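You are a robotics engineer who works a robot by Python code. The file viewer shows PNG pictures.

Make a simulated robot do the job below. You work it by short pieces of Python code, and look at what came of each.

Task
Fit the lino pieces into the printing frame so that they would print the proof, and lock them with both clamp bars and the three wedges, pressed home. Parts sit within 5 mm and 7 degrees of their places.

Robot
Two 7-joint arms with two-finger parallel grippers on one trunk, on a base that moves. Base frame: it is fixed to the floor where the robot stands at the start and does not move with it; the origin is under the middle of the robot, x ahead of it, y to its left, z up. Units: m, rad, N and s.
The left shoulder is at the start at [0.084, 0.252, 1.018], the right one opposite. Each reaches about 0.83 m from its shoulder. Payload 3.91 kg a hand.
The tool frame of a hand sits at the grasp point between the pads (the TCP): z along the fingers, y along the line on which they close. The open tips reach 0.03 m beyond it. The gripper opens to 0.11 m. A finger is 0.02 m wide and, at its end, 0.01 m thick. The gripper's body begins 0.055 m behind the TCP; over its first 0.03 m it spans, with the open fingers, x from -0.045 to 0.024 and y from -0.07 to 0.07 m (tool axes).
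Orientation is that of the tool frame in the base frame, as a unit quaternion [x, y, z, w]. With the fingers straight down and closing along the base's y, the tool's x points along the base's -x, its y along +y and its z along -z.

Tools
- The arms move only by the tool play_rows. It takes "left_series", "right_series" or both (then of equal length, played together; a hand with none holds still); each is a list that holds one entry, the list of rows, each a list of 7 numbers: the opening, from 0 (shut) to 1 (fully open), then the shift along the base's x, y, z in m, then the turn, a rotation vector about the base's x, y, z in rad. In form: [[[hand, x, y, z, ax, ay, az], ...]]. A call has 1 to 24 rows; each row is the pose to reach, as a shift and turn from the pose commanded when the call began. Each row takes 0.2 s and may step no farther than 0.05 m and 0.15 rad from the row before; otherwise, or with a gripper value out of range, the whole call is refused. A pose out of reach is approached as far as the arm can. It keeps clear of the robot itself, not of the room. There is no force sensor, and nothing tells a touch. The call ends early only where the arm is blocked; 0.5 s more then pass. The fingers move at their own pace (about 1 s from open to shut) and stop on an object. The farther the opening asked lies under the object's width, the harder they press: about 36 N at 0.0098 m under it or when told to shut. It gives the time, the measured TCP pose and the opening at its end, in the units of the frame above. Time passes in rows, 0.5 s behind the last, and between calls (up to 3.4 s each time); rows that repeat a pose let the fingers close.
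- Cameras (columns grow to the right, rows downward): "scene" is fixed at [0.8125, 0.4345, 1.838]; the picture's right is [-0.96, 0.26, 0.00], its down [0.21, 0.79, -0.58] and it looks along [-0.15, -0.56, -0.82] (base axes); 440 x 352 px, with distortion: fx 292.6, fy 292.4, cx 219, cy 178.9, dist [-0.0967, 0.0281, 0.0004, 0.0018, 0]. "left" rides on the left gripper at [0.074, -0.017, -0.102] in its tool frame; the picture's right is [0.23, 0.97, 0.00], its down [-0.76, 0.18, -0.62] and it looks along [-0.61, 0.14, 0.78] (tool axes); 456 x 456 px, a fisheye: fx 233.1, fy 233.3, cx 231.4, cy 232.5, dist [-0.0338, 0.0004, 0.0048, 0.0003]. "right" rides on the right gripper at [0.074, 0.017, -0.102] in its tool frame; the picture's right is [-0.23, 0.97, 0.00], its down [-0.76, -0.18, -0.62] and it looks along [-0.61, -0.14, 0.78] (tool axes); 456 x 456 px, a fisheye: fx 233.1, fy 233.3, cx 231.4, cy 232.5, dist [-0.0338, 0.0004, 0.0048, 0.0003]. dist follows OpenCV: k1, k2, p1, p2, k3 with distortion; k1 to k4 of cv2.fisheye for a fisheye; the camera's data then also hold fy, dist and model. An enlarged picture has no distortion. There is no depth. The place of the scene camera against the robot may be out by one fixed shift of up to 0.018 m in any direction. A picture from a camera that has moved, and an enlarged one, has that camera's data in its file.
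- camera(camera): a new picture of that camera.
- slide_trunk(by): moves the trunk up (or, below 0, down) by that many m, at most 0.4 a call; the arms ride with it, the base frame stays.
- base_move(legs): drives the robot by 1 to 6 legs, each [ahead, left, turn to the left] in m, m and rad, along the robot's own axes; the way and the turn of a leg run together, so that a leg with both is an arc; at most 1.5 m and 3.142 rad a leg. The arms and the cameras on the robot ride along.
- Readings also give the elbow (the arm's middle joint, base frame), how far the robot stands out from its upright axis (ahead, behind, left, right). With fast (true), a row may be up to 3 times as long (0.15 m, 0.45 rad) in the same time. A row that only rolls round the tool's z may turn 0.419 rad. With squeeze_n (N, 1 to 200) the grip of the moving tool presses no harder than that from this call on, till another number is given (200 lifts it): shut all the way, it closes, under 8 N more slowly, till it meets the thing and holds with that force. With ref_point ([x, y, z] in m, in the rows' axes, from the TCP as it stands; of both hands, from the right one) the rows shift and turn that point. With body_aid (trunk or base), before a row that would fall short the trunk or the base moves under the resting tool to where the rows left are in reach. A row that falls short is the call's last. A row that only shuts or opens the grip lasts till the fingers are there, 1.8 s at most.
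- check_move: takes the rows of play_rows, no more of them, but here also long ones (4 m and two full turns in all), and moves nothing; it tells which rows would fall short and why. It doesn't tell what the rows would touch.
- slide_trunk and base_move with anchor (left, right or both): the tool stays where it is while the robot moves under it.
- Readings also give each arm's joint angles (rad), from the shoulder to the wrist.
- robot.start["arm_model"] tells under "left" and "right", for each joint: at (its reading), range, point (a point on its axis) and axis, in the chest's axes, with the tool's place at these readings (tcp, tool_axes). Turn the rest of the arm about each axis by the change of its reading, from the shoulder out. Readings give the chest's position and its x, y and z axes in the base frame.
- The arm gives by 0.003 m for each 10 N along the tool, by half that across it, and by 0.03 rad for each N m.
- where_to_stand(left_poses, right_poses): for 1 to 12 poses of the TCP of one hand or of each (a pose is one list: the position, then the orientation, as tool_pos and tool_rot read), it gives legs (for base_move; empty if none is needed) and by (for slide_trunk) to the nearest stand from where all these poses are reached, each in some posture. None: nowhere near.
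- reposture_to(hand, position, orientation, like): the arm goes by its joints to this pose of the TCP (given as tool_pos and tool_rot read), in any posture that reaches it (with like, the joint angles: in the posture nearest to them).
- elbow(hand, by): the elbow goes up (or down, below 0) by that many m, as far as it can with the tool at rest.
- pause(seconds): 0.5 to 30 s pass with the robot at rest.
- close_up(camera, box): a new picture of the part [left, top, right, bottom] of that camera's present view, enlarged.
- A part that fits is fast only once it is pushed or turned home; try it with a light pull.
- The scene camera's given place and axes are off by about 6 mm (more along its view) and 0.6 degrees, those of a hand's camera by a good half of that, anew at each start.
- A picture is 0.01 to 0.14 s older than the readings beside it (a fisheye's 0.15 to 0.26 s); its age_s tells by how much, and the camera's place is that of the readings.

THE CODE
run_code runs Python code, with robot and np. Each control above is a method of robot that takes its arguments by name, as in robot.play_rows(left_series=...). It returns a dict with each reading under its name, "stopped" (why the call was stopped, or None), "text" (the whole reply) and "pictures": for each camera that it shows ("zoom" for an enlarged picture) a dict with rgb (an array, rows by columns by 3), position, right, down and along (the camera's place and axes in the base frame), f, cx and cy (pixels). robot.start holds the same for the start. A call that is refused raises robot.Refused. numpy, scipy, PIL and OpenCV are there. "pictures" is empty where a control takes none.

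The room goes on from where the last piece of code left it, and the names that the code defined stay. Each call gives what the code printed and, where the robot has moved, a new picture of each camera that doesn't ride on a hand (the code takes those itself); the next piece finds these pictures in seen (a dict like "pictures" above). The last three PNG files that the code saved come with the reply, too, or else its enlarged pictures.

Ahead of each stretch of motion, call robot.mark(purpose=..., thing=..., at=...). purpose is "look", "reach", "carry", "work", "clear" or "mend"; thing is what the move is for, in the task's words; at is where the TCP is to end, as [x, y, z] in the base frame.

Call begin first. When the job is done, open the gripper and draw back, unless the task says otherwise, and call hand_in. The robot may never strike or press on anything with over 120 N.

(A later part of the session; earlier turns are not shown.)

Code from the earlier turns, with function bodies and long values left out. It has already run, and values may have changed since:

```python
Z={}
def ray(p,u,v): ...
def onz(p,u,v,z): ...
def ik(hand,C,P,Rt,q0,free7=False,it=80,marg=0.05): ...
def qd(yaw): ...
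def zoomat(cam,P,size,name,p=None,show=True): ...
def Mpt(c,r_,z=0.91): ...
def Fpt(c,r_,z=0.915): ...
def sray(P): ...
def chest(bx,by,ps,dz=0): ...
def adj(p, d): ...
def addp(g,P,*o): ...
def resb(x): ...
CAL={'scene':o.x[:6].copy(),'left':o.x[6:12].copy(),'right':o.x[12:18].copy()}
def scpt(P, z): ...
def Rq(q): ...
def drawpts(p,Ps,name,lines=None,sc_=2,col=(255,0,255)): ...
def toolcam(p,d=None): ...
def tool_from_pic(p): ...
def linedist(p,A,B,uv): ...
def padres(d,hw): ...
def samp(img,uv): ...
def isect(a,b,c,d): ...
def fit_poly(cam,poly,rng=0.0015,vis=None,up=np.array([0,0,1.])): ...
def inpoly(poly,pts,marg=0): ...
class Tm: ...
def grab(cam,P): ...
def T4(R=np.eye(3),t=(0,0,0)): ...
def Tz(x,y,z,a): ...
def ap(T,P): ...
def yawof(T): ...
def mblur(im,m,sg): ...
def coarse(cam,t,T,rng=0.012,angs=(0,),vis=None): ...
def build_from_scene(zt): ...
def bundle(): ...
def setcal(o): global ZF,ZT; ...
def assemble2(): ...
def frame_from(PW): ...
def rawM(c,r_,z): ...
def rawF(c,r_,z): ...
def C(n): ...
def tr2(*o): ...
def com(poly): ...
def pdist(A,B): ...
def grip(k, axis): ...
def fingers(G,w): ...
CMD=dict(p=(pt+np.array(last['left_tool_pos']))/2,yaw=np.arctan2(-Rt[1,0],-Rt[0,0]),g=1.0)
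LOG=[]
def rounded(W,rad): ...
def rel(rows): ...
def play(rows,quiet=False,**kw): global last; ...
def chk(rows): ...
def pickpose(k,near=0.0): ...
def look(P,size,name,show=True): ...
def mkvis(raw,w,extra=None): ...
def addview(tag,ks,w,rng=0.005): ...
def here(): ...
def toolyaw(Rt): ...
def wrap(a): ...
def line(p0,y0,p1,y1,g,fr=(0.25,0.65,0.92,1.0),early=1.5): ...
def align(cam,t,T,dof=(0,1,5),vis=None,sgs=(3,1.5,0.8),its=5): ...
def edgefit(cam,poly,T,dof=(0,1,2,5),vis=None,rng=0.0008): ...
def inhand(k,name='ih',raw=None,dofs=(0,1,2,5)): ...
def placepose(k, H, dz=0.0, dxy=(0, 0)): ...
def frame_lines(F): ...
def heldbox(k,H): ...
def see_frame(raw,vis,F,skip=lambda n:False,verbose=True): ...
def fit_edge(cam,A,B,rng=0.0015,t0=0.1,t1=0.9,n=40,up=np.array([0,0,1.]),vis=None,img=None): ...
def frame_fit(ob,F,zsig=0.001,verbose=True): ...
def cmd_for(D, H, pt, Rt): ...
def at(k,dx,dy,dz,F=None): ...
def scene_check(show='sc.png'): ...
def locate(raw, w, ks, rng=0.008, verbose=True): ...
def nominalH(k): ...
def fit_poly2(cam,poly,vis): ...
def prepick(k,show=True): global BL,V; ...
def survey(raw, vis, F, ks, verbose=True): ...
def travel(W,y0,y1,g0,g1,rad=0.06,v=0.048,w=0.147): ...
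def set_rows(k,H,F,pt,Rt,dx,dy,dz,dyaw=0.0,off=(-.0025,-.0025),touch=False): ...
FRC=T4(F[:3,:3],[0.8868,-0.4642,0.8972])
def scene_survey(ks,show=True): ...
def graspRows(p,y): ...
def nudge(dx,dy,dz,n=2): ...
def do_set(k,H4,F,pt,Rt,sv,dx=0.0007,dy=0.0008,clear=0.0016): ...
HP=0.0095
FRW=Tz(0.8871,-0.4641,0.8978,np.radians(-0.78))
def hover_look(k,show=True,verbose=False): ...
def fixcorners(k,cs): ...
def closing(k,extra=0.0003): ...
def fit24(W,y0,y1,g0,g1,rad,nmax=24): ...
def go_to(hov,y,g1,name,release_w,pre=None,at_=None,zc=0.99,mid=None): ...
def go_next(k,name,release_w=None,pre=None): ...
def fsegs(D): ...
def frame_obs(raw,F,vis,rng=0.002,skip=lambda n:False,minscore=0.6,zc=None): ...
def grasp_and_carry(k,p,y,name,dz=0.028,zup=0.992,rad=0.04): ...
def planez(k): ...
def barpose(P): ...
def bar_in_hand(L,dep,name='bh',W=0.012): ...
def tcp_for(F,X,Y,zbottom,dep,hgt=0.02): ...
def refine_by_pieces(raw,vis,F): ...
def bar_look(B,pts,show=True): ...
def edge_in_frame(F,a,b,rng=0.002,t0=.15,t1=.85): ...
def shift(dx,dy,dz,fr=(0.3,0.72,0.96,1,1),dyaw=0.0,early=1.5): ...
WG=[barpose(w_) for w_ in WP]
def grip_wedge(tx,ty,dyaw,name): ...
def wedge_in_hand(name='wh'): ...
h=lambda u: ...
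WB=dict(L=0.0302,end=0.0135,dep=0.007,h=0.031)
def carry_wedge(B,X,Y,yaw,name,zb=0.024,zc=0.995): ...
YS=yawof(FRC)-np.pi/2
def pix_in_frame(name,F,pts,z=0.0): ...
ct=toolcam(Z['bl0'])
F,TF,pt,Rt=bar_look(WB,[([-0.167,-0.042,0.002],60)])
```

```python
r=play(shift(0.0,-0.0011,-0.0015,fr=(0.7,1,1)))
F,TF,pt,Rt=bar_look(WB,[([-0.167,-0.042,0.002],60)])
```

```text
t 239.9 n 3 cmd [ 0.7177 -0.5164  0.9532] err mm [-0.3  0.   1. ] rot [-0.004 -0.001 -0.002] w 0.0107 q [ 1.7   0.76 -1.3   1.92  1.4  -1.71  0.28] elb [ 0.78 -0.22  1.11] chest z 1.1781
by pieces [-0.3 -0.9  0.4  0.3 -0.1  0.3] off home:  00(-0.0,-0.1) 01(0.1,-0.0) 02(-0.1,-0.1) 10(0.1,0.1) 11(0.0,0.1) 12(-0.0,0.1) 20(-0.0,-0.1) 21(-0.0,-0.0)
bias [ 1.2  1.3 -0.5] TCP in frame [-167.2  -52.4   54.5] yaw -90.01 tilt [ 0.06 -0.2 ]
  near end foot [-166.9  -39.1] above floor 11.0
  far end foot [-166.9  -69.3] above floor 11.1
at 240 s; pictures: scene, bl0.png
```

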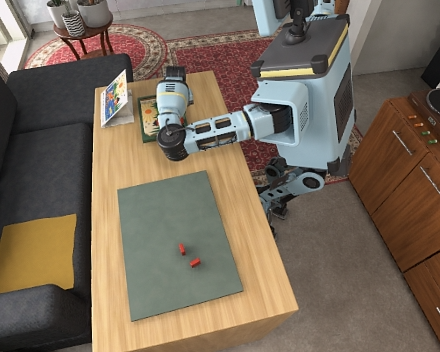

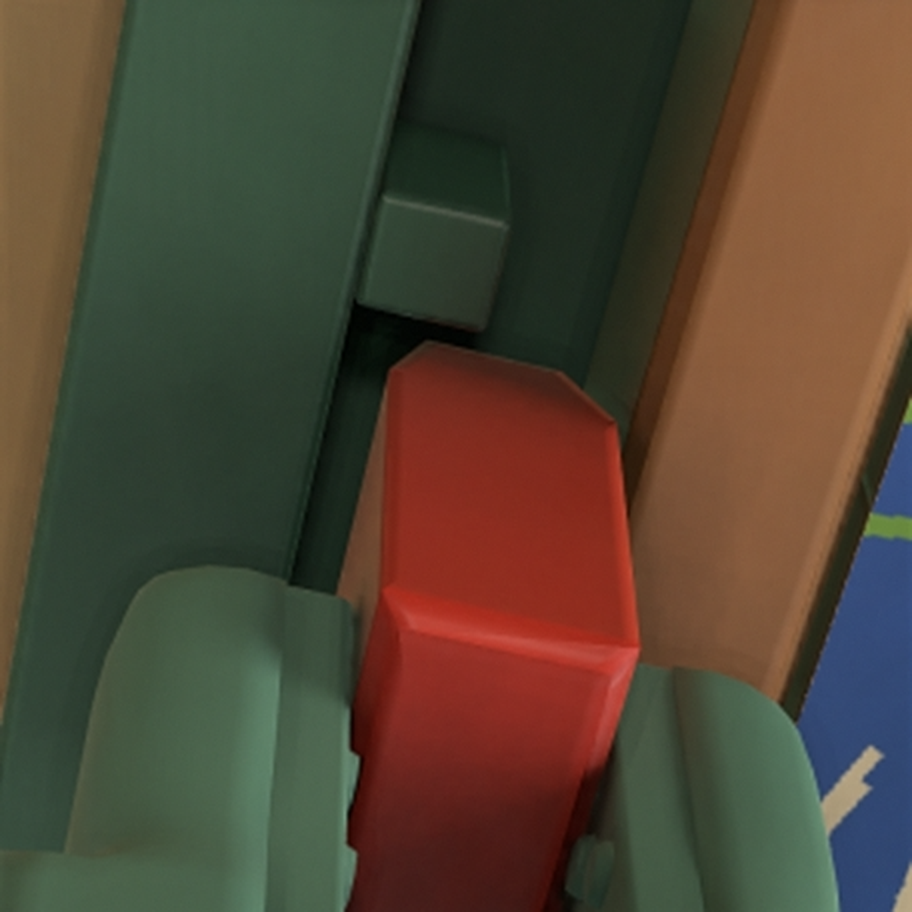

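```python
robot.mark(purpose='work',thing='wedge',at=(CMD['p']-[0,0,0.011]).tolist())
r=play(shift(-0.0002,0.0,-0.016,fr=(0.15,0.4,0.65,0.85,1,1)))
F,TF,pt,Rt=bar_look(WB,[([-0.167,-0.045,0.002],70)])
```

```text
t 241.2 n 6 cmd [ 0.7175 -0.5164  0.9372] err mm [-1.2  0.8  5.6] rot [-0.006  0.    -0.   ] w 0.0107 q [ 1.68  0.75 -1.31  1.91  1.38 -1.69  0.28] elb [ 0.78 -0.21  1.1 ] chest z 1.18
by pieces [-0.6 -1.6  0.8 -0.   0.2 -1.7] off home:  00(-0.1,-0.0) 01(0.1,-0.0) 02(-0.1,-0.0) 10(0.1,0.1) 11(0.0,0.1) 20(-0.0,-0.1) 21(-0.0,-0.0)
bias [-0.2  0.2  5. ] TCP in frame [-168.3  -53.2   43.6] yaw -90.01 tilt [-0.03 -0.4 ]
  near end foot [-168.2  -40. ] above floor 0.0
  far end foot [-168.2  -70.2] above floor 0.2
at 241 s; pictures: scene, bl0.png
```

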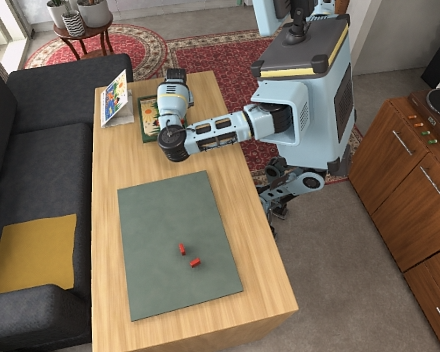

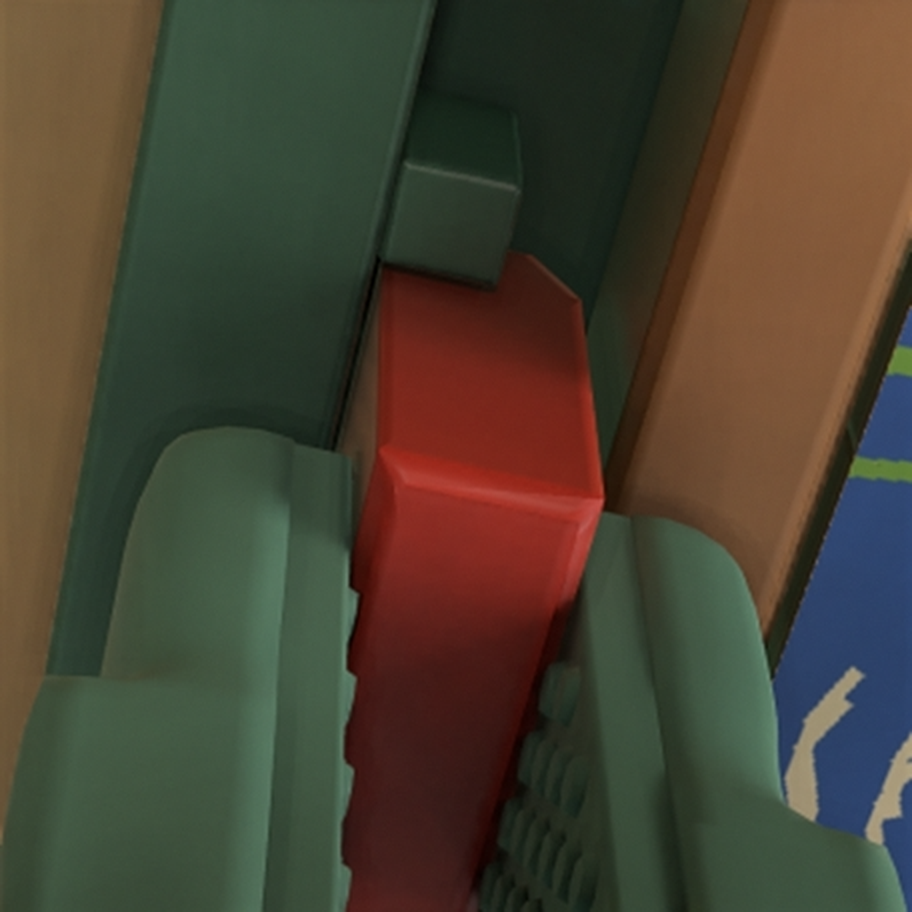

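```python
r=play(shift(0,0,0.0078,fr=(0.4,0.8,1,1)))
F,TF,pt,Rt=bar_look(WB,[([-0.167,-0.045,0.002],70)])
```

```text
t 242.1 n 4 cmd [ 0.7175 -0.5164  0.945 ] err mm [-1.1  0.8 -2.2] rot [-0.008  0.    -0.003] w 0.0107 q [ 1.68  0.75 -1.3   1.91  1.38 -1.69  0.28] elb [ 0.78 -0.22  1.1 ] chest z 1.1788
by pieces [-0.3 -1.4  1.2 -0.   0.2 -1.8] off home:  00(-0.1,-0.0) 01(0.1,-0.0) 02(-0.1,-0.0) 10(0.1,0.1) 11(0.1,0.1) 20(-0.0,-0.1) 21(-0.0,-0.0)
bias [-0.1  0.1 -2.8] TCP in frame [-168.6  -53.4   43.2] yaw -90.00 tilt [-0.06 -0.35]
  near end foot [-168.4  -40.2] above floor -0.4
  far end foot [-168.4  -70.4] above floor -0.2
at 242 s; pictures: scene, bl0.png
```

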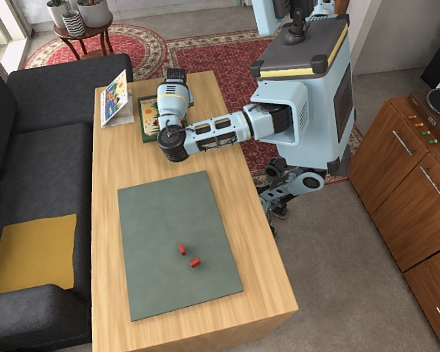

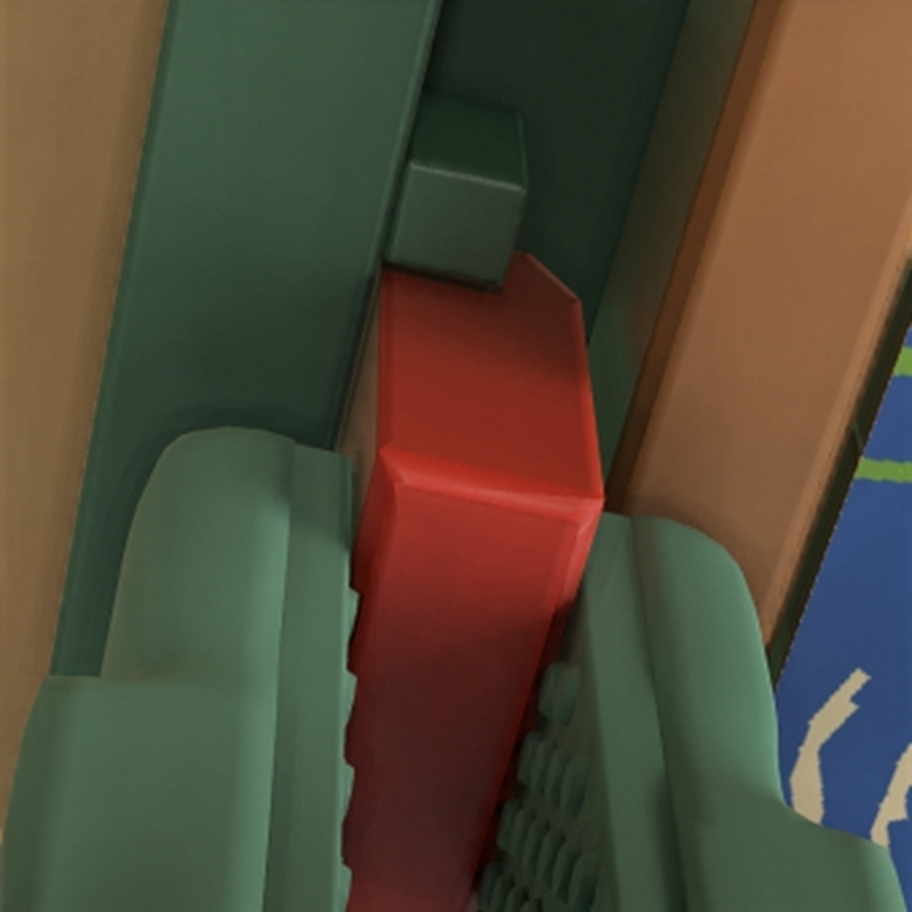

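```python
c=WG[1][0]; y2=WG[1][1]-np.pi
hov=np.array([c[0]-0.0012,c[1]-0.003,0.9716])
pre=[[0.0,*(CMD['p']+[-0.0008,0.0005,-0.0022]),CMD['yaw']]]
go_to(hov,y2,0.030/0.11,'wedge',0.0108,pre=pre,at_=[hov[0],hov[1],0.9408],zc=0.995)
raw,pt,Rt=here(); print(((pt-CMD['p'])*1000).round(1))
q=zoomat('left',[c[0],c[1],0.905],90,'wv',p=raw)
```

```text
t 246.5 n 20 cmd [0.8298 0.0654 0.9716] err mm [-0.1 -0.4  1. ] rot [-0.001 -0.001 -0.001] w 0.0296 q [ 1.67  2.18 -1.5   1.74  1.72 -1.36 -1.18] elb [0.53 0.13 1.22] chest z 1.179
[0.5 2.2 0.6]
at 247 s; pictures: scene, wv.png
```

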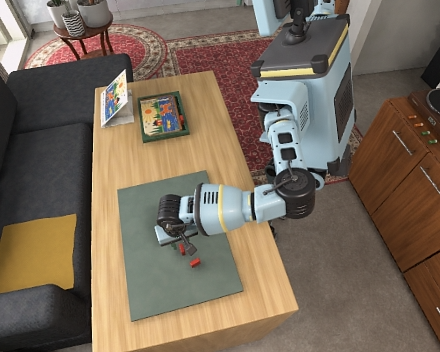

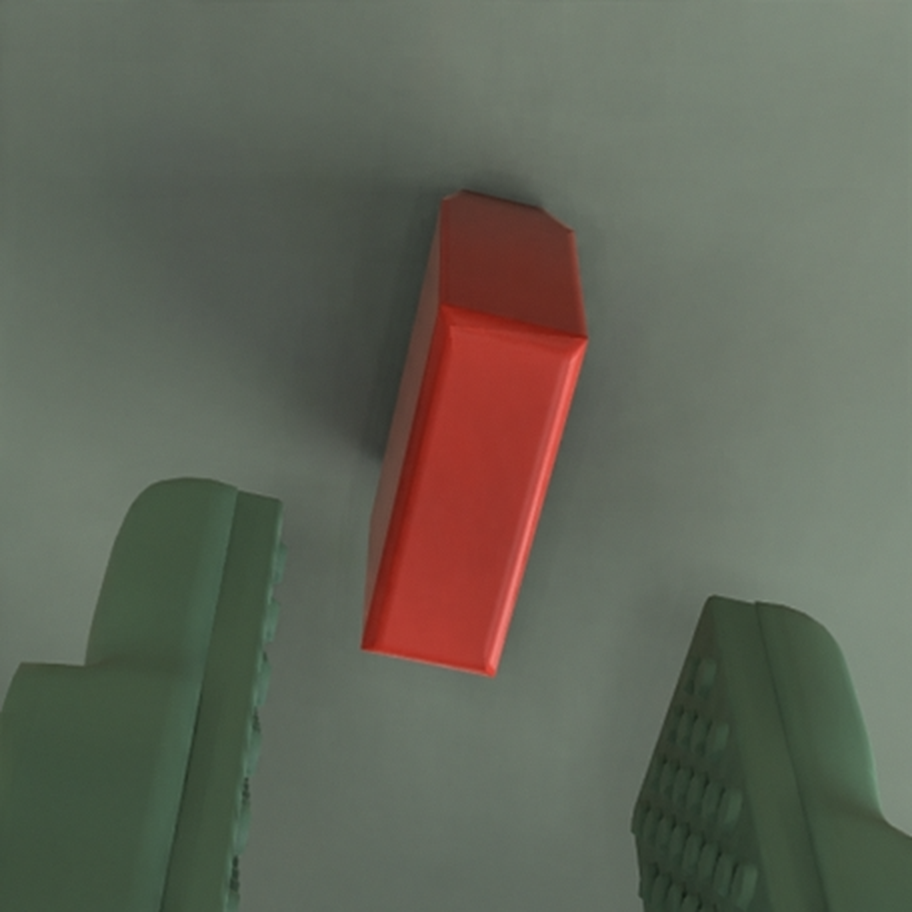

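```python
def wedge_meas(name,top,foot,zt=0.0538):
    ct=toolcam(Z[name])
    for z in (zt-0.001,zt,zt+0.001):
        T=np.array([onz(ct,h(u),h(v),z)[:2] for u,v in top])*1000; Ff=np.array([onz(ct,h(u),h(v),z+0.031)[:2] for u,v in foot])*1000
        ax=(T[0]+T[1]-T[2]-T[3])/2
        print('z',z,'centre',T.mean(0).round(2),'len %.1f wid %.1f ang %.2f'%(np.linalg.norm(ax),np.linalg.norm(T[1]-T[0]+T[2]-T[3])/2,np.degrees(np.arctan2(ax[1],ax[0]))),'near top',T[:2].mean(0).round(1),'foot',Ff.mean(0).round(1))
wedge_meas('wv',[(440,304),(588,338),(495,678),(361,649)],[(464,190),(541,208)])
zs=zoomat('scene',ap(FRW,[-0.10,-0.11,0.0]),74,'scz',p=seen['scene'])
```

```text
z 0.0528 centre [ 2.35 -0.4 ] len 30.0 wid 11.6 ang -0.38 near top [17.3 -0.5] foot [16.7 -0.6]
z 0.0538 centre [ 1.9  -0.29] len 30.2 wid 11.7 ang -0.38 near top [17.  -0.4] foot [16.4 -0.6]
z 0.0548 centre [ 1.46 -0.17] len 30.4 wid 11.8 ang -0.38 near top [16.6 -0.3] foot [16.1 -0.5]
at 247 s; pictures: scz.png
```

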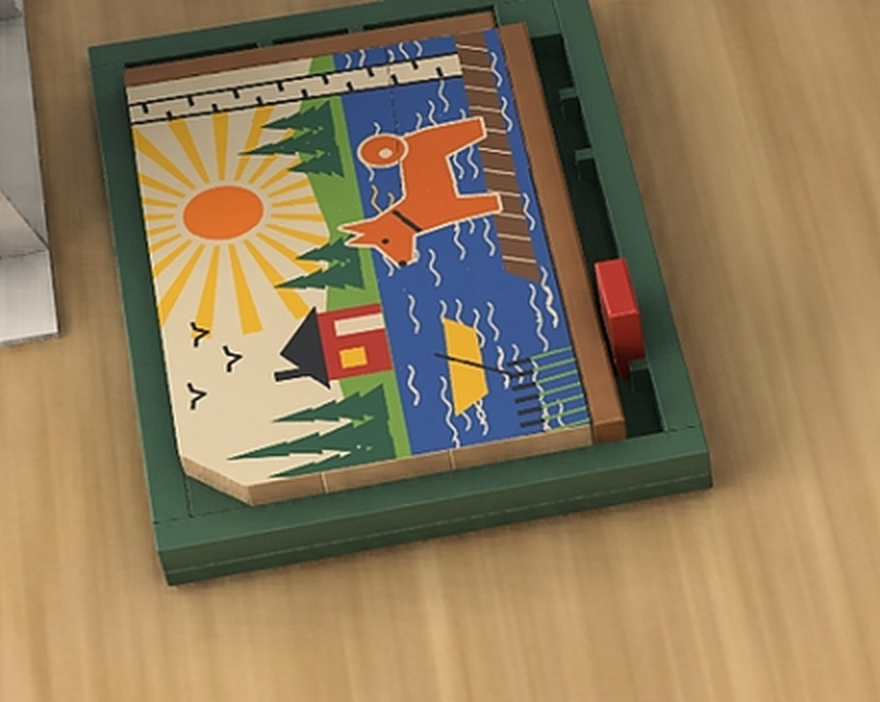

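```python
grip_wedge(0.0015,-0.0005,np.radians(0.38),'wedge')
cam=wedge_in_hand()
```

```text
t 248.6 n 5 cmd [0.8291 0.0668 0.9408] err mm [ 0.9 -1.   1.3] rot [-0.001  0.001  0.001] w 0.0105 q [ 1.7   2.16 -1.6   1.74  1.69 -1.29 -1.16] elb [0.54 0.13 1.21] chest z 1.1793
at 249 s; pictures: scene, wh.png
```

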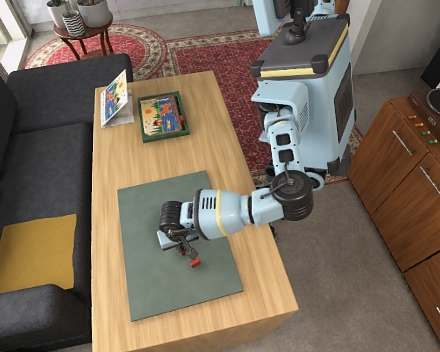

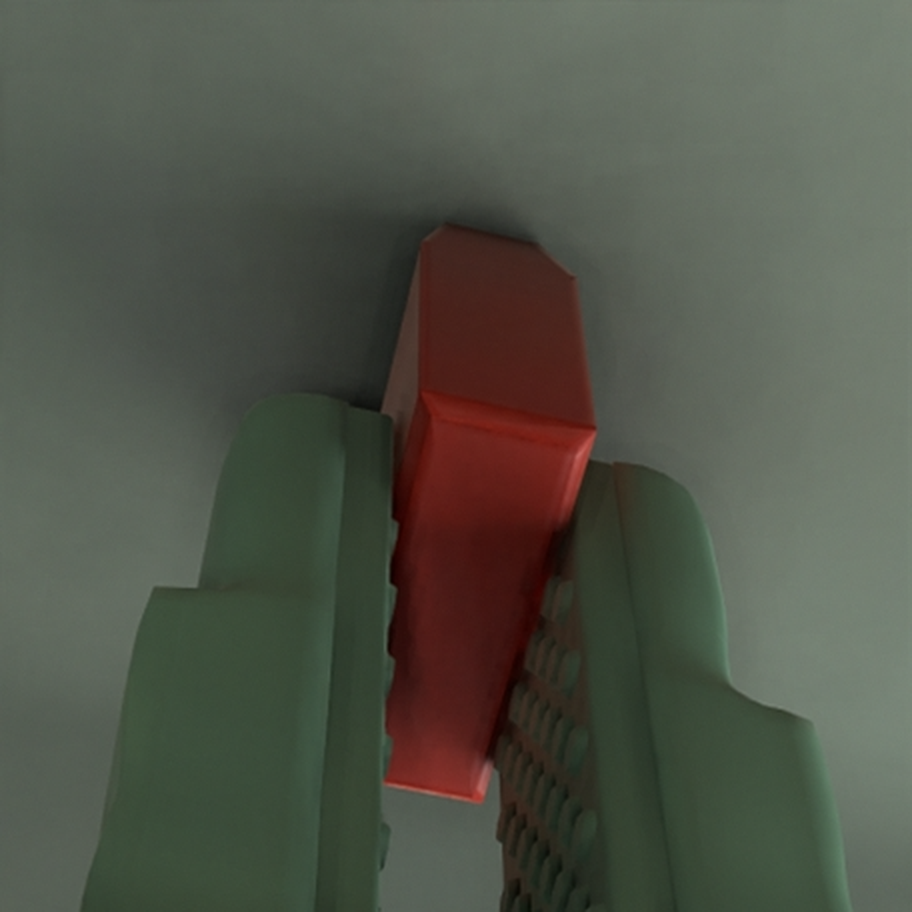

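```python
ct=toolcam(Z['wh'])
N=[onz(ct,h(u),h(v),z) for (u,v),z in (((422,390),.023),((597,428),.023),((444,223),.054),((537,243),.054),((483,803),.023))]
print((np.array(N)*1000).round(1))
WB2=dict(L=0.0302,end=float(np.mean([n[0] for n in N[:4]])),dep=0.007,h=0.031); print(WB2)
r=carry_wedge(WB2,-0.1680,-0.1755,YS,'wedge',zb=0.023,zc=1.0)
F,TF,pt,Rt=bar_look(WB2,[([-0.167,-0.166,0.005],70)])
```

```text
[[ 15.   -5.4  23. ]
 [ 15.1   6.1  23. ]
 [ 14.5  -3.7  54. ]
 [ 14.6   3.5  54. ]
 [-15.2   6.2  23. ]]
{'L': 0.0302, 'end': 0.01479443054325048, 'dep': 0.007, 'h': 0.031}
22 {} [ 0.7162 -0.637   0.9637]
t 253.1 n 22 cmd [ 0.7162 -0.637   0.9637] err mm [-0.2 -0.5  1.6] rot [-0.004  0.001 -0.003] w 0.0105 q [ 1.8   0.4  -1.35  1.46  1.39 -1.7   0.2 ] elb [ 0.75 -0.33  1.12] chest z 1.1787
by pieces [-1.   0.4  1.1  0.3 -0.3 -0.8] off home:  02(-0.1,-0.0) 03(0.1,-0.0) 04(-0.0,0.0) 12(0.1,0.1) 13(0.2,0.1) 14(-0.1,0.0) 21(-0.0,-0.1) 22(0.0,-0.0) 23(-0.2,-0.1)
bias [-0.2  0.5  0.6] TCP in frame [-167.6 -175.2   65.6] yaw -90.04 tilt [ 0.02 -0.26]
  near end foot [-167.4 -160.7] above floor 22.0
  far end foot [-167.4 -190.9] above floor 22.1
at 253 s; pictures: scene, bl0.png
```

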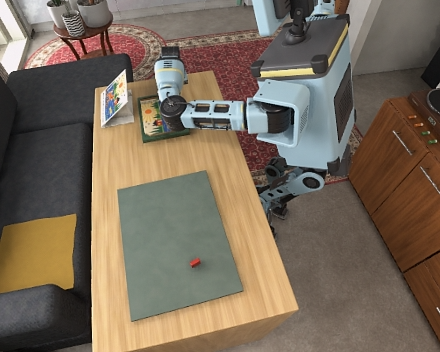

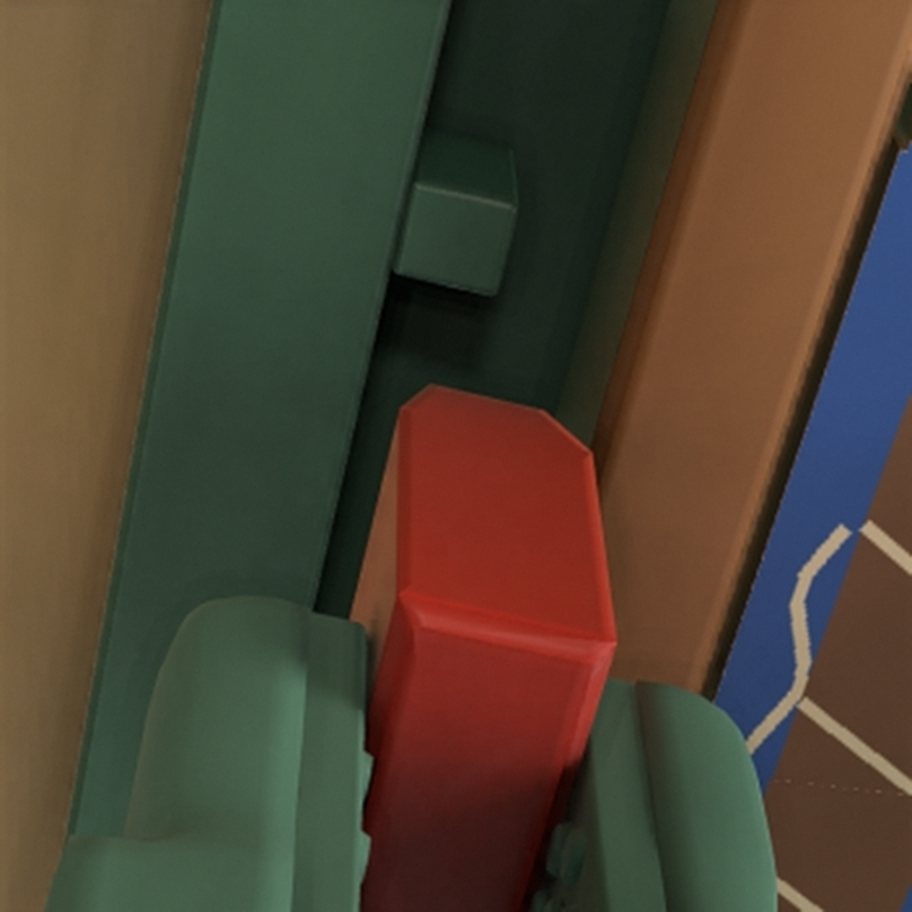

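```python
print(pix_in_frame('bl0',F,[(415,183),(517,207),(496,296),(394,272),(449,0),(314,610)],0))
print('wedge foot', pix_in_frame('bl0',F,[(432,383),(544,409)],0.0115))
print('bar back', pix_in_frame('bl0',F,[(668,0),(556,415)],-0.0105))
```

```text
[[-173.9 -153.1   -0. ]
 [-167.4 -153.     0. ]
 [-167.3 -158.6    0. ]
 [-174.  -158.7    0. ]
 [-174.4 -142.3    0. ]
 [-174.1 -182.3    0. ]]
wedge foot [[-171.1 -160.8   11.5]
 [-164.  -160.8   11.5]]
bar back [[-160.3 -141.7  -10.5]
 [-160.1 -169.1  -10.5]]
at 253 s; pictures: none, as the robot has not moved
```

```python
robot.mark(purpose='carry',thing='wedge',at=(CMD['p']-[0,0,0.022]).tolist())
r=play(shift(0.0,0.0005,-0.0095))
F,TF,pt,Rt=bar_look(WB2,[([-0.167,-0.162,0.002],60)])
```

```text
t 254.2 n 5 cmd [ 0.7162 -0.6365  0.9542] err mm [ 0.1 -0.2  0.9] rot [-0.004  0.001 -0.003] w 0.0105 q [ 1.78  0.4  -1.35  1.47  1.38 -1.68  0.2 ] elb [ 0.75 -0.33  1.12] chest z 1.1787
by pieces [ 1.  -1.   1.1  0.6 -0.3 -1.8] off home:  02(-0.0,-0.0) 03(0.1,-0.0) 04(-0.0,0.0) 12(0.1,0.1) 13(0.2,0.1) 14(-0.1,0.1) 21(-0.0,-0.1) 22(0.0,-0.0) 23(-0.2,-0.1)
bias [ 1.7  0.6 -0.7] TCP in frame [-167.5 -173.4   54.8] yaw -90.03 tilt [-0.02 -0.21]
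  near end foot [-167.4 -158.8] above floor 11.3
  far end foot [-167.4 -189. ] above floor 11.4
at 254 s; pictures: scene, bl0.png
```

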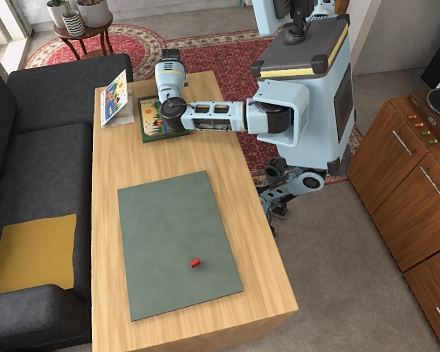

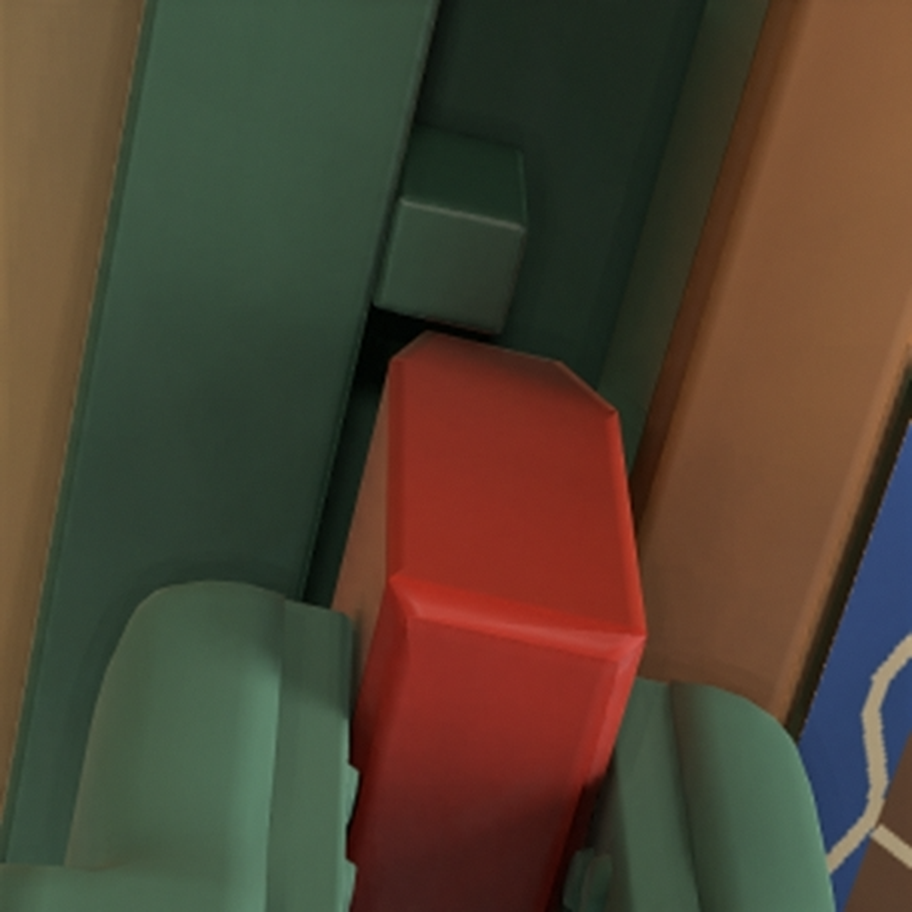

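```python
p0=CMD['p'].copy(); R_=FRC[:3,:3]
rows=[[0.0,*(p0+R_@np.array([-0.0002,-0.0009,-dz])),CMD['yaw']] for dz in (0.0002,0.0012,0.004,0.008,0.012,0.015,0.0168,0.0168)]
robot.mark(purpose='work',thing='wedge',at=(p0-[0,0,0.0113]).tolist())
r=play(rows)
F,TF,pt,Rt=bar_look(WB2,[([-0.167,-0.165,0.002],70)])
```

```text
t 255.9 n 8 cmd [ 0.716  -0.6374  0.9374] err mm [-1.3 -1.2  5.7] rot [-0.003  0.    -0.003] w 0.0105 q [ 1.77  0.4  -1.38  1.45  1.37 -1.65  0.19] elb [ 0.75 -0.33  1.11] chest z 1.1797
by pieces [-0.6 -1.2  2.2  0.5 -0.1 -3.1] off home:  02(-0.0,-0.0) 03(0.1,-0.0) 04(-0.1,0.0) 12(0.1,0.1) 13(0.1,0.1) 14(-0.0,0.0) 21(0.0,-0.1) 22(0.0,-0.0) 23(-0.2,-0.1)
bias [-0.7  0.   5.8] TCP in frame [-168.3 -174.9   43.3] yaw -90.07 tilt [-0.01 -0.18]
  near end foot [-168.1 -160.3] above floor -0.3
  far end foot [-168.1 -190.5] above floor -0.2
at 256 s; pictures: scene, bl0.png
```

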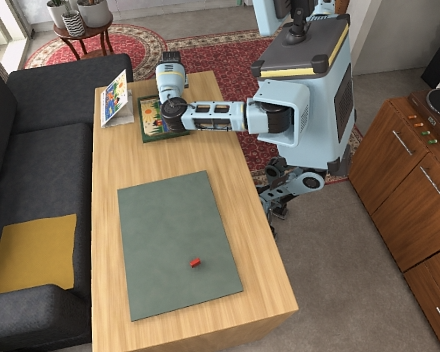

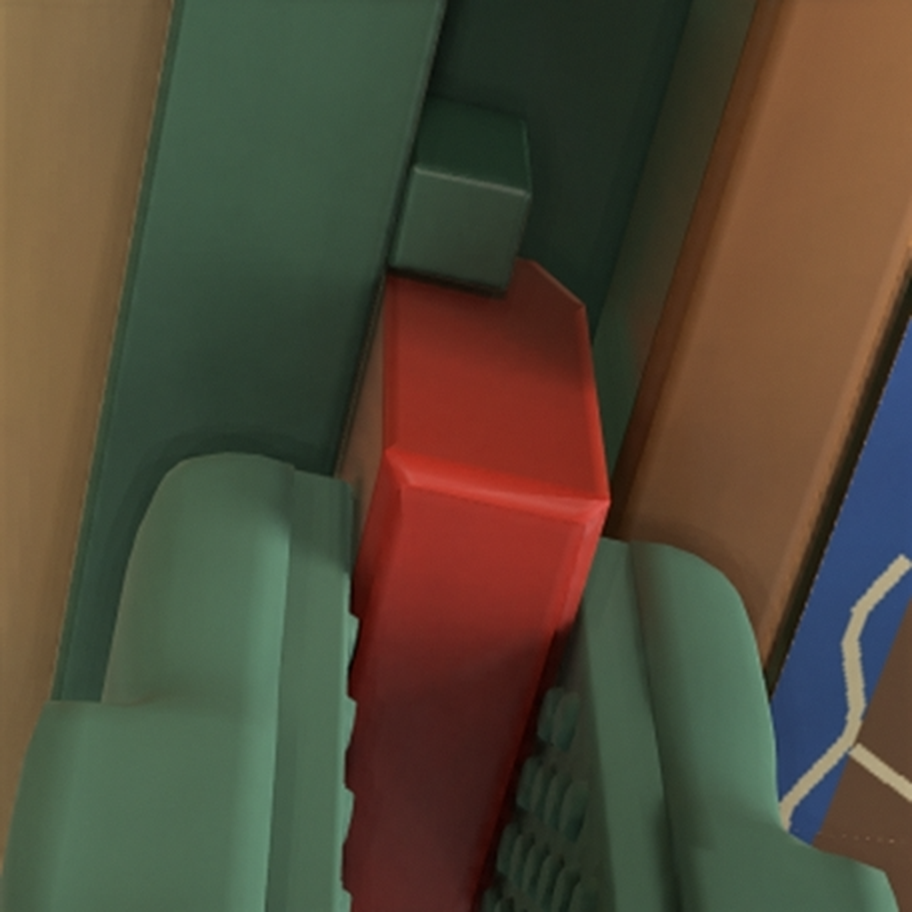

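```python
r=play(shift(0,0,0.0080,fr=(0.4,0.8,1,1)))
F,TF,pt,Rt=bar_look(WB2,[([-0.167,-0.165,0.002],70)])
```

```text
t 256.8 n 4 cmd [ 0.716  -0.6374  0.9454] err mm [-1.2 -1.3 -2.3] rot [-0.003  0.003 -0.003] w 0.0105 q [ 1.77  0.4  -1.38  1.46  1.37 -1.66  0.19] elb [ 0.75 -0.33  1.11] chest z 1.178
by pieces [-1.5 -2.2  1.1  0.3  0.2 -1. ] off home:  02(-0.1,-0.0) 03(0.1,-0.0) 04(-0.1,0.0) 12(0.1,0.1) 13(0.2,0.1) 14(-0.0,0.0) 22(0.0,-0.1) 23(-0.2,-0.1)
bias [-1.1 -1.4 -3.3] TCP in frame [-168.1 -175.    43.2] yaw -90.08 tilt [-0.1  -0.22]
  near end foot [-168.  -160.4] above floor -0.3
  far end foot [-168.1 -190.6] above floor -0.2
at 257 s; pictures: scene, bl0.png
```

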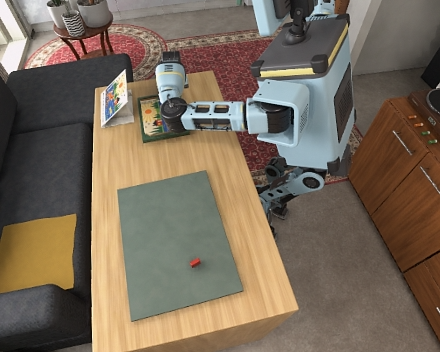

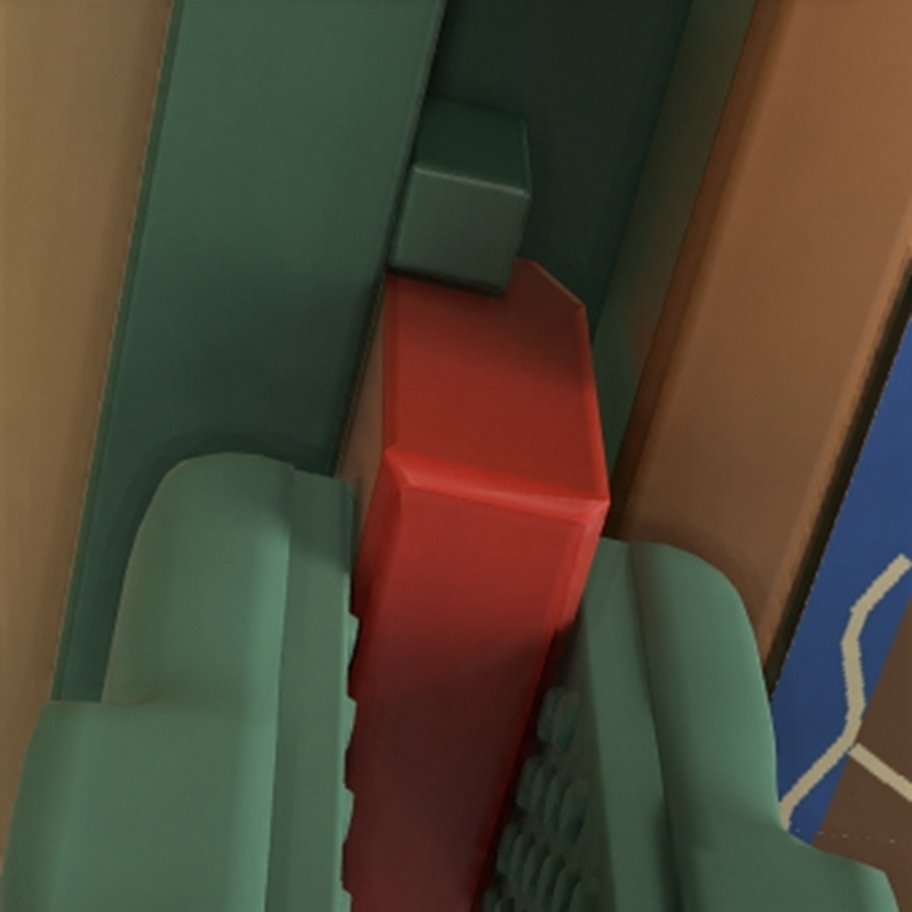

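```python
print([ (np.round(j['range'],2).tolist()) for j in robot.start['arm_model']['left']['joints']] if isinstance(robot.start['arm_model']['left'],dict) and 'joints' in robot.start['arm_model']['left'] else robot.start['arm_model']['left'])
c=WG[2][0]; y3=WG[2][1]
hov=np.array([c[0]-0.0012,c[1]-0.002,0.9716])
p3=tcp_for(FRC,-0.0755,-0.2475,0.0,0.007,0.031); print(p3)
W=[CMD['p'].copy(),np.r_[CMD['p'][:2],1.0],np.r_[hov[:2],1.0],hov]
tr,kw=fit24(W,CMD['yaw'],y3,0.2,0.27,0.045); print(len(tr),kw)
W2=[np.r_[hov[:2],0.9408],np.r_[hov[:2],1.0],np.r_[p3[:2],1.0],p3]
tr2,kw2=fit24(W2,y3,yawof(FRC),0,0,0.045); print(len(tr2),kw2)
print(chk(tr), chk(tr+tr2))
for L in LOG[-400:]:
    if abs(L[1])<0.5: print(L[0].round(3),round(L[1],2))
```

```text
{'at': [2.70282, 0.36093, -1.14825, 1.74795, 2.22774, -2.00992, 1.64951], 'range': [[-1.15192, 2.96706], [-0.40143, 2.56563], [-2.56563, 2.56563], [0.03491, 2.51327], [-2.86234, 2.86234], [-2.00713, 2.00713], [-3.00197, 3.00197]], 'point': [[0.02, 0.182, 0.0], [0.02, 0.252, 0.0], [0.0597, 0.2873, 0.0846], [0.1452, 0.3439, 0.2958], [0.1262, 0.2612, 0.3537], [0.0633, 0.0727, 0.4183], [0.0947, 0.0727, 0.3732]], 'axis': [[0.0, -1.0, 0.0], [-0.9053, 0.0, 0.4248], [-0.3974, -0.3532, -0.8469], [0.8872, -0.3836, -0.2563], [0.3008, 0.9021, -0.3093], [-0.8189, 0.078, -0.5686], [-0.5703, 0.0004, 0.8214]], 'slides': [False, False, False, False, False, False, False], 'tcp': [0.1717, 0.0726, 0.2623], 'tool_axes': [[-0.8214, -0.0006, -0.5703], [-0.0003, 1.0, -0.0007], [0.5703, -0.0004, -0.8214]]}
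[ 0.80783214 -0.71061546  0.9407    ]
22 {}
24 {}
True True
[ 0.925 -0.1    0.965] 0.24
[ 0.923 -0.099  0.933] 0.23
[ 0.923 -0.099  0.978] 0.23
[ 0.856 -0.49   0.957] 0.06
[ 0.858 -0.486  0.932] 0.05
[ 0.852 -0.532  0.952] 0.06
[ 0.854 -0.529  0.939] 0.06
[ 0.856 -0.577  0.96 ] -0.04
[ 0.86  -0.574  0.939] -0.04
[ 0.854 -0.625  0.958] -0.12
[ 0.859 -0.622  0.94 ] -0.12
[ 0.863 -0.672  0.957] -0.09
[ 0.868 -0.67   0.939] -0.09
[ 0.812 -0.489  0.96 ] -0.04
[ 0.817 -0.485  0.932] -0.04
[ 0.816 -0.534  0.959] 0.12
[ 0.821 -0.529  0.938] 0.12
[ 0.731 -0.078  0.964] 0.1
[ 0.732 -0.077  0.932] 0.11
[ 0.806 -0.581  0.958] 0.18
[ 0.812 -0.577  0.939] 0.18
[ 0.812 -0.577  0.939] 0.18
[ 0.808 -0.624  0.959] 0.03
[ 0.813 -0.62   0.939] 0.02
[ 0.806 -0.669  0.958] 0.0
[ 0.811 -0.665  0.939] 0.01
[ 0.76  -0.487  0.957] -0.07
[ 0.765 -0.482  0.93 ] -0.06
[ 0.76  -0.532  0.959] -0.16
[ 0.765 -0.528  0.939] -0.15
[0.86  0.118 0.964] -0.12
[0.861 0.118 0.931] -0.12
[ 0.767 -0.582  0.958] -0.07
[ 0.773 -0.578  0.939] -0.07
[ 0.773 -0.575  0.939] -0.07
[ 0.76  -0.626  0.959] 0.09
[ 0.765 -0.622  0.94 ] 0.09
[ 0.752 -0.671  0.958] 0.04
[ 0.757 -0.666  0.94 ] 0.04
[ 0.807 -0.703  0.957] -0.01
[ 0.808 -0.703  0.945] -0.02
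[ 0.808 -0.695  0.942] -0.02
[0.865 0.008 0.964] 0.2
[0.866 0.009 0.932] 0.2
at 257 s; pictures: scene
```

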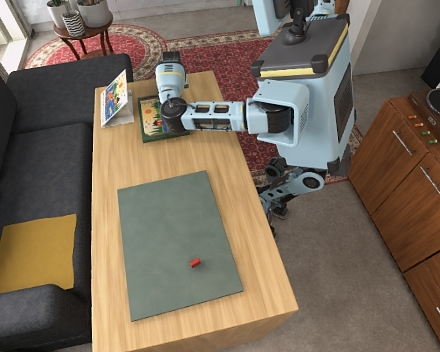

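```python
pre=[[0.0,*(CMD['p']+[-0.0009,-0.0008,-0.0024]),CMD['yaw']]]
go_to(hov,y3,0.030/0.11,'wedge',0.0108,pre=pre,at_=[hov[0],hov[1],0.9408],zc=1.0)
raw,pt,Rt=here(); print(((pt-CMD['p'])*1000).round(1))
q=zoomat('left',[c[0],c[1],0.905],90,'wv',p=raw)
```

```text
t 261.9 n 24 cmd [0.7983 0.1212 0.9716] err mm [-0.7  1.1  1.3] rot [-0.001 -0.004  0.002] w 0.0292 q [ 1.74  2.3  -1.57  1.7   1.71 -1.37  0.4 ] elb [0.49 0.14 1.22] chest z 1.178
[-0.9  1.3 -0.8]
at 262 s; pictures: scene, wv.png
```

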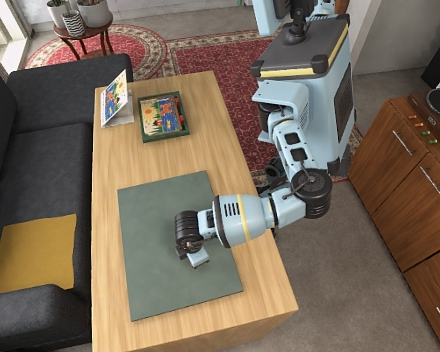

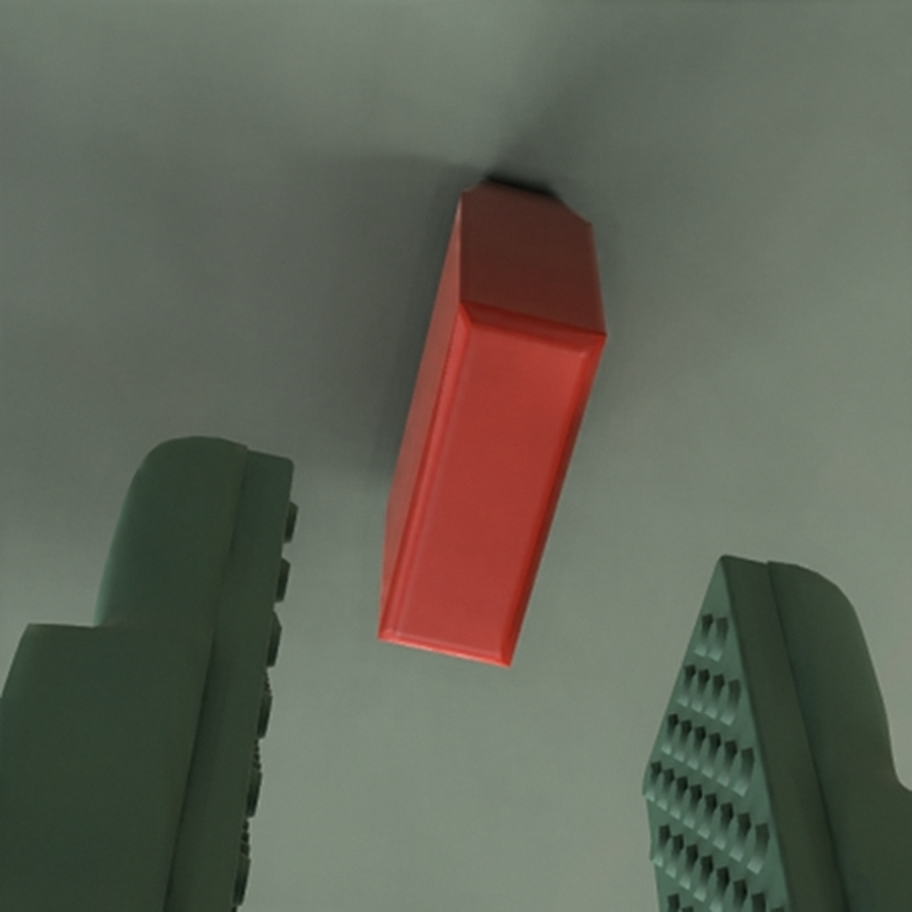

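```python
top=[(459,300),(607,333),(511,667),(378,638)]
wedge_meas('wv',top,[(485,179),(556,196)])
ct=toolcam(Z['wv']); T=np.array([onz(ct,h(u),h(v),0.0536)[:2] for u,v in top]); cc=T.mean(0); ax=T[0]+T[1]-T[2]-T[3]; an=np.arctan2(ax[1],ax[0])
print(cc,an); assert np.abs(cc).max()<0.004 and abs(an)<0.05
grip_wedge(cc[0],cc[1]-0.0002,-an,'wedge')
cam=wedge_in_hand()
```

```text
z 0.0528 centre [-0.3   0.81] len 29.8 wid 11.6 ang -0.00 near top [14.6  0.8] foot [14.1  0.6]
z 0.0538 centre [-0.76  0.94] len 30.0 wid 11.7 ang -0.00 near top [14.2  0.9] foot [13.8  0.7]
z 0.0548 centre [-1.22  1.06] len 30.2 wid 11.7 ang -0.00 near top [13.9  1.1] foot [13.5  0.8]
[-0.00066863  0.00091075] -6.557045645058986e-06
t 264.2 n 5 cmd [0.7988 0.122  0.9408] err mm [-1.2  0.4  1.5] rot [-0.001 -0.004  0.002] w 0.0107 q [ 1.77  2.28 -1.66  1.7   1.68 -1.31  0.4 ] elb [0.5  0.13 1.21] chest z 1.1767
at 264 s; pictures: scene, wh.png
```

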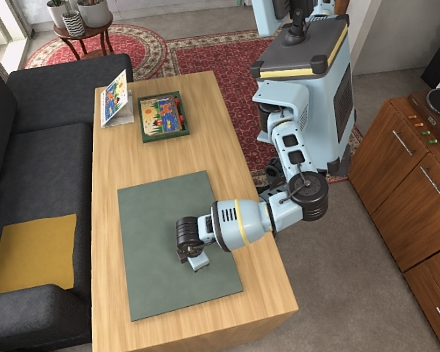

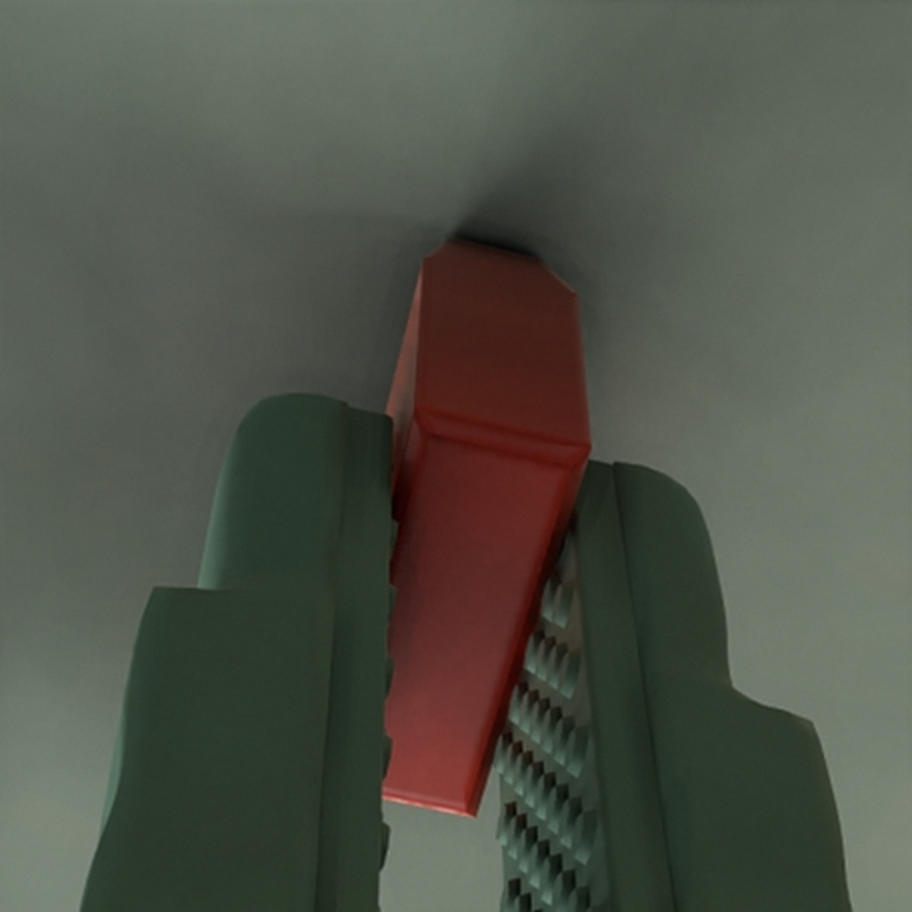

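```python
ct=toolcam(Z['wh'])
N=[onz(ct,h(u),h(v),z) for (u,v),z in (((416,405),.023),((591,447),.023),((448,239),.054),((539,259),.054),((476,817),.023))]
print((np.array(N)*1000).round(1))
WB3=dict(L=0.0302,end=float(np.mean([n[0] for n in N[:4]])),dep=0.007,h=0.031); print(WB3)
r=carry_wedge(WB3,-0.0750,-0.2475,yawof(FRC),'wedge',zb=0.025,zc=0.99)
F,TF,pt,Rt=bar_look(WB3,[([-0.085,-0.247,0.005],70),([-0.08,-0.24,0.005],160)])
```

```text
[[ 13.9  -5.6  23. ]
 [ 13.7   6.1  23. ]
 [ 13.4  -3.1  54. ]
 [ 13.5   3.9  54. ]
 [-16.6   6.   23. ]]
{'L': 0.0302, 'end': 0.013611738874564955, 'dep': 0.007, 'h': 0.031}
24 {} [ 0.8068 -0.7108  0.9657]
t 269.2 n 24 cmd [ 0.8068 -0.7108  0.9657] err mm [-0.5 -0.2  1.3] rot [-0.    -0.006  0.   ] w 0.0107 q [ 1.88  0.08 -1.33  0.64  1.32 -1.63  1.28] elb [ 0.69 -0.42  1.14] chest z 1.1769
by pieces [ 0.5  0.6 -0.3 -1.   0.6 -2.4] off home:  00(-0.2,-0.2) 01(0.1,0.0) 02(-0.1,-0.1) 03(0.0,-0.0) 10(0.1,0.0) 11(0.1,0.2) 12(0.1,0.2) 13(0.2,0.1) 14(-0.0,0.0) 21(0.0,-0.1) 22(0.0,-0.0) 23(-0.2,-0.1) 24(-0.4,-0.2)
bias [-0.2  0.6 -1.4] TCP in frame [ -77.1 -248.    66.5] yaw 0.04 tilt [ 0.15 -0.08]
  near end foot [ -90.5 -247.9] above floor 22.9
  far end foot [ -60.3 -247.8] above floor 23.0
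at 269 s; pictures: scene, bl0.png, bl1.png
```

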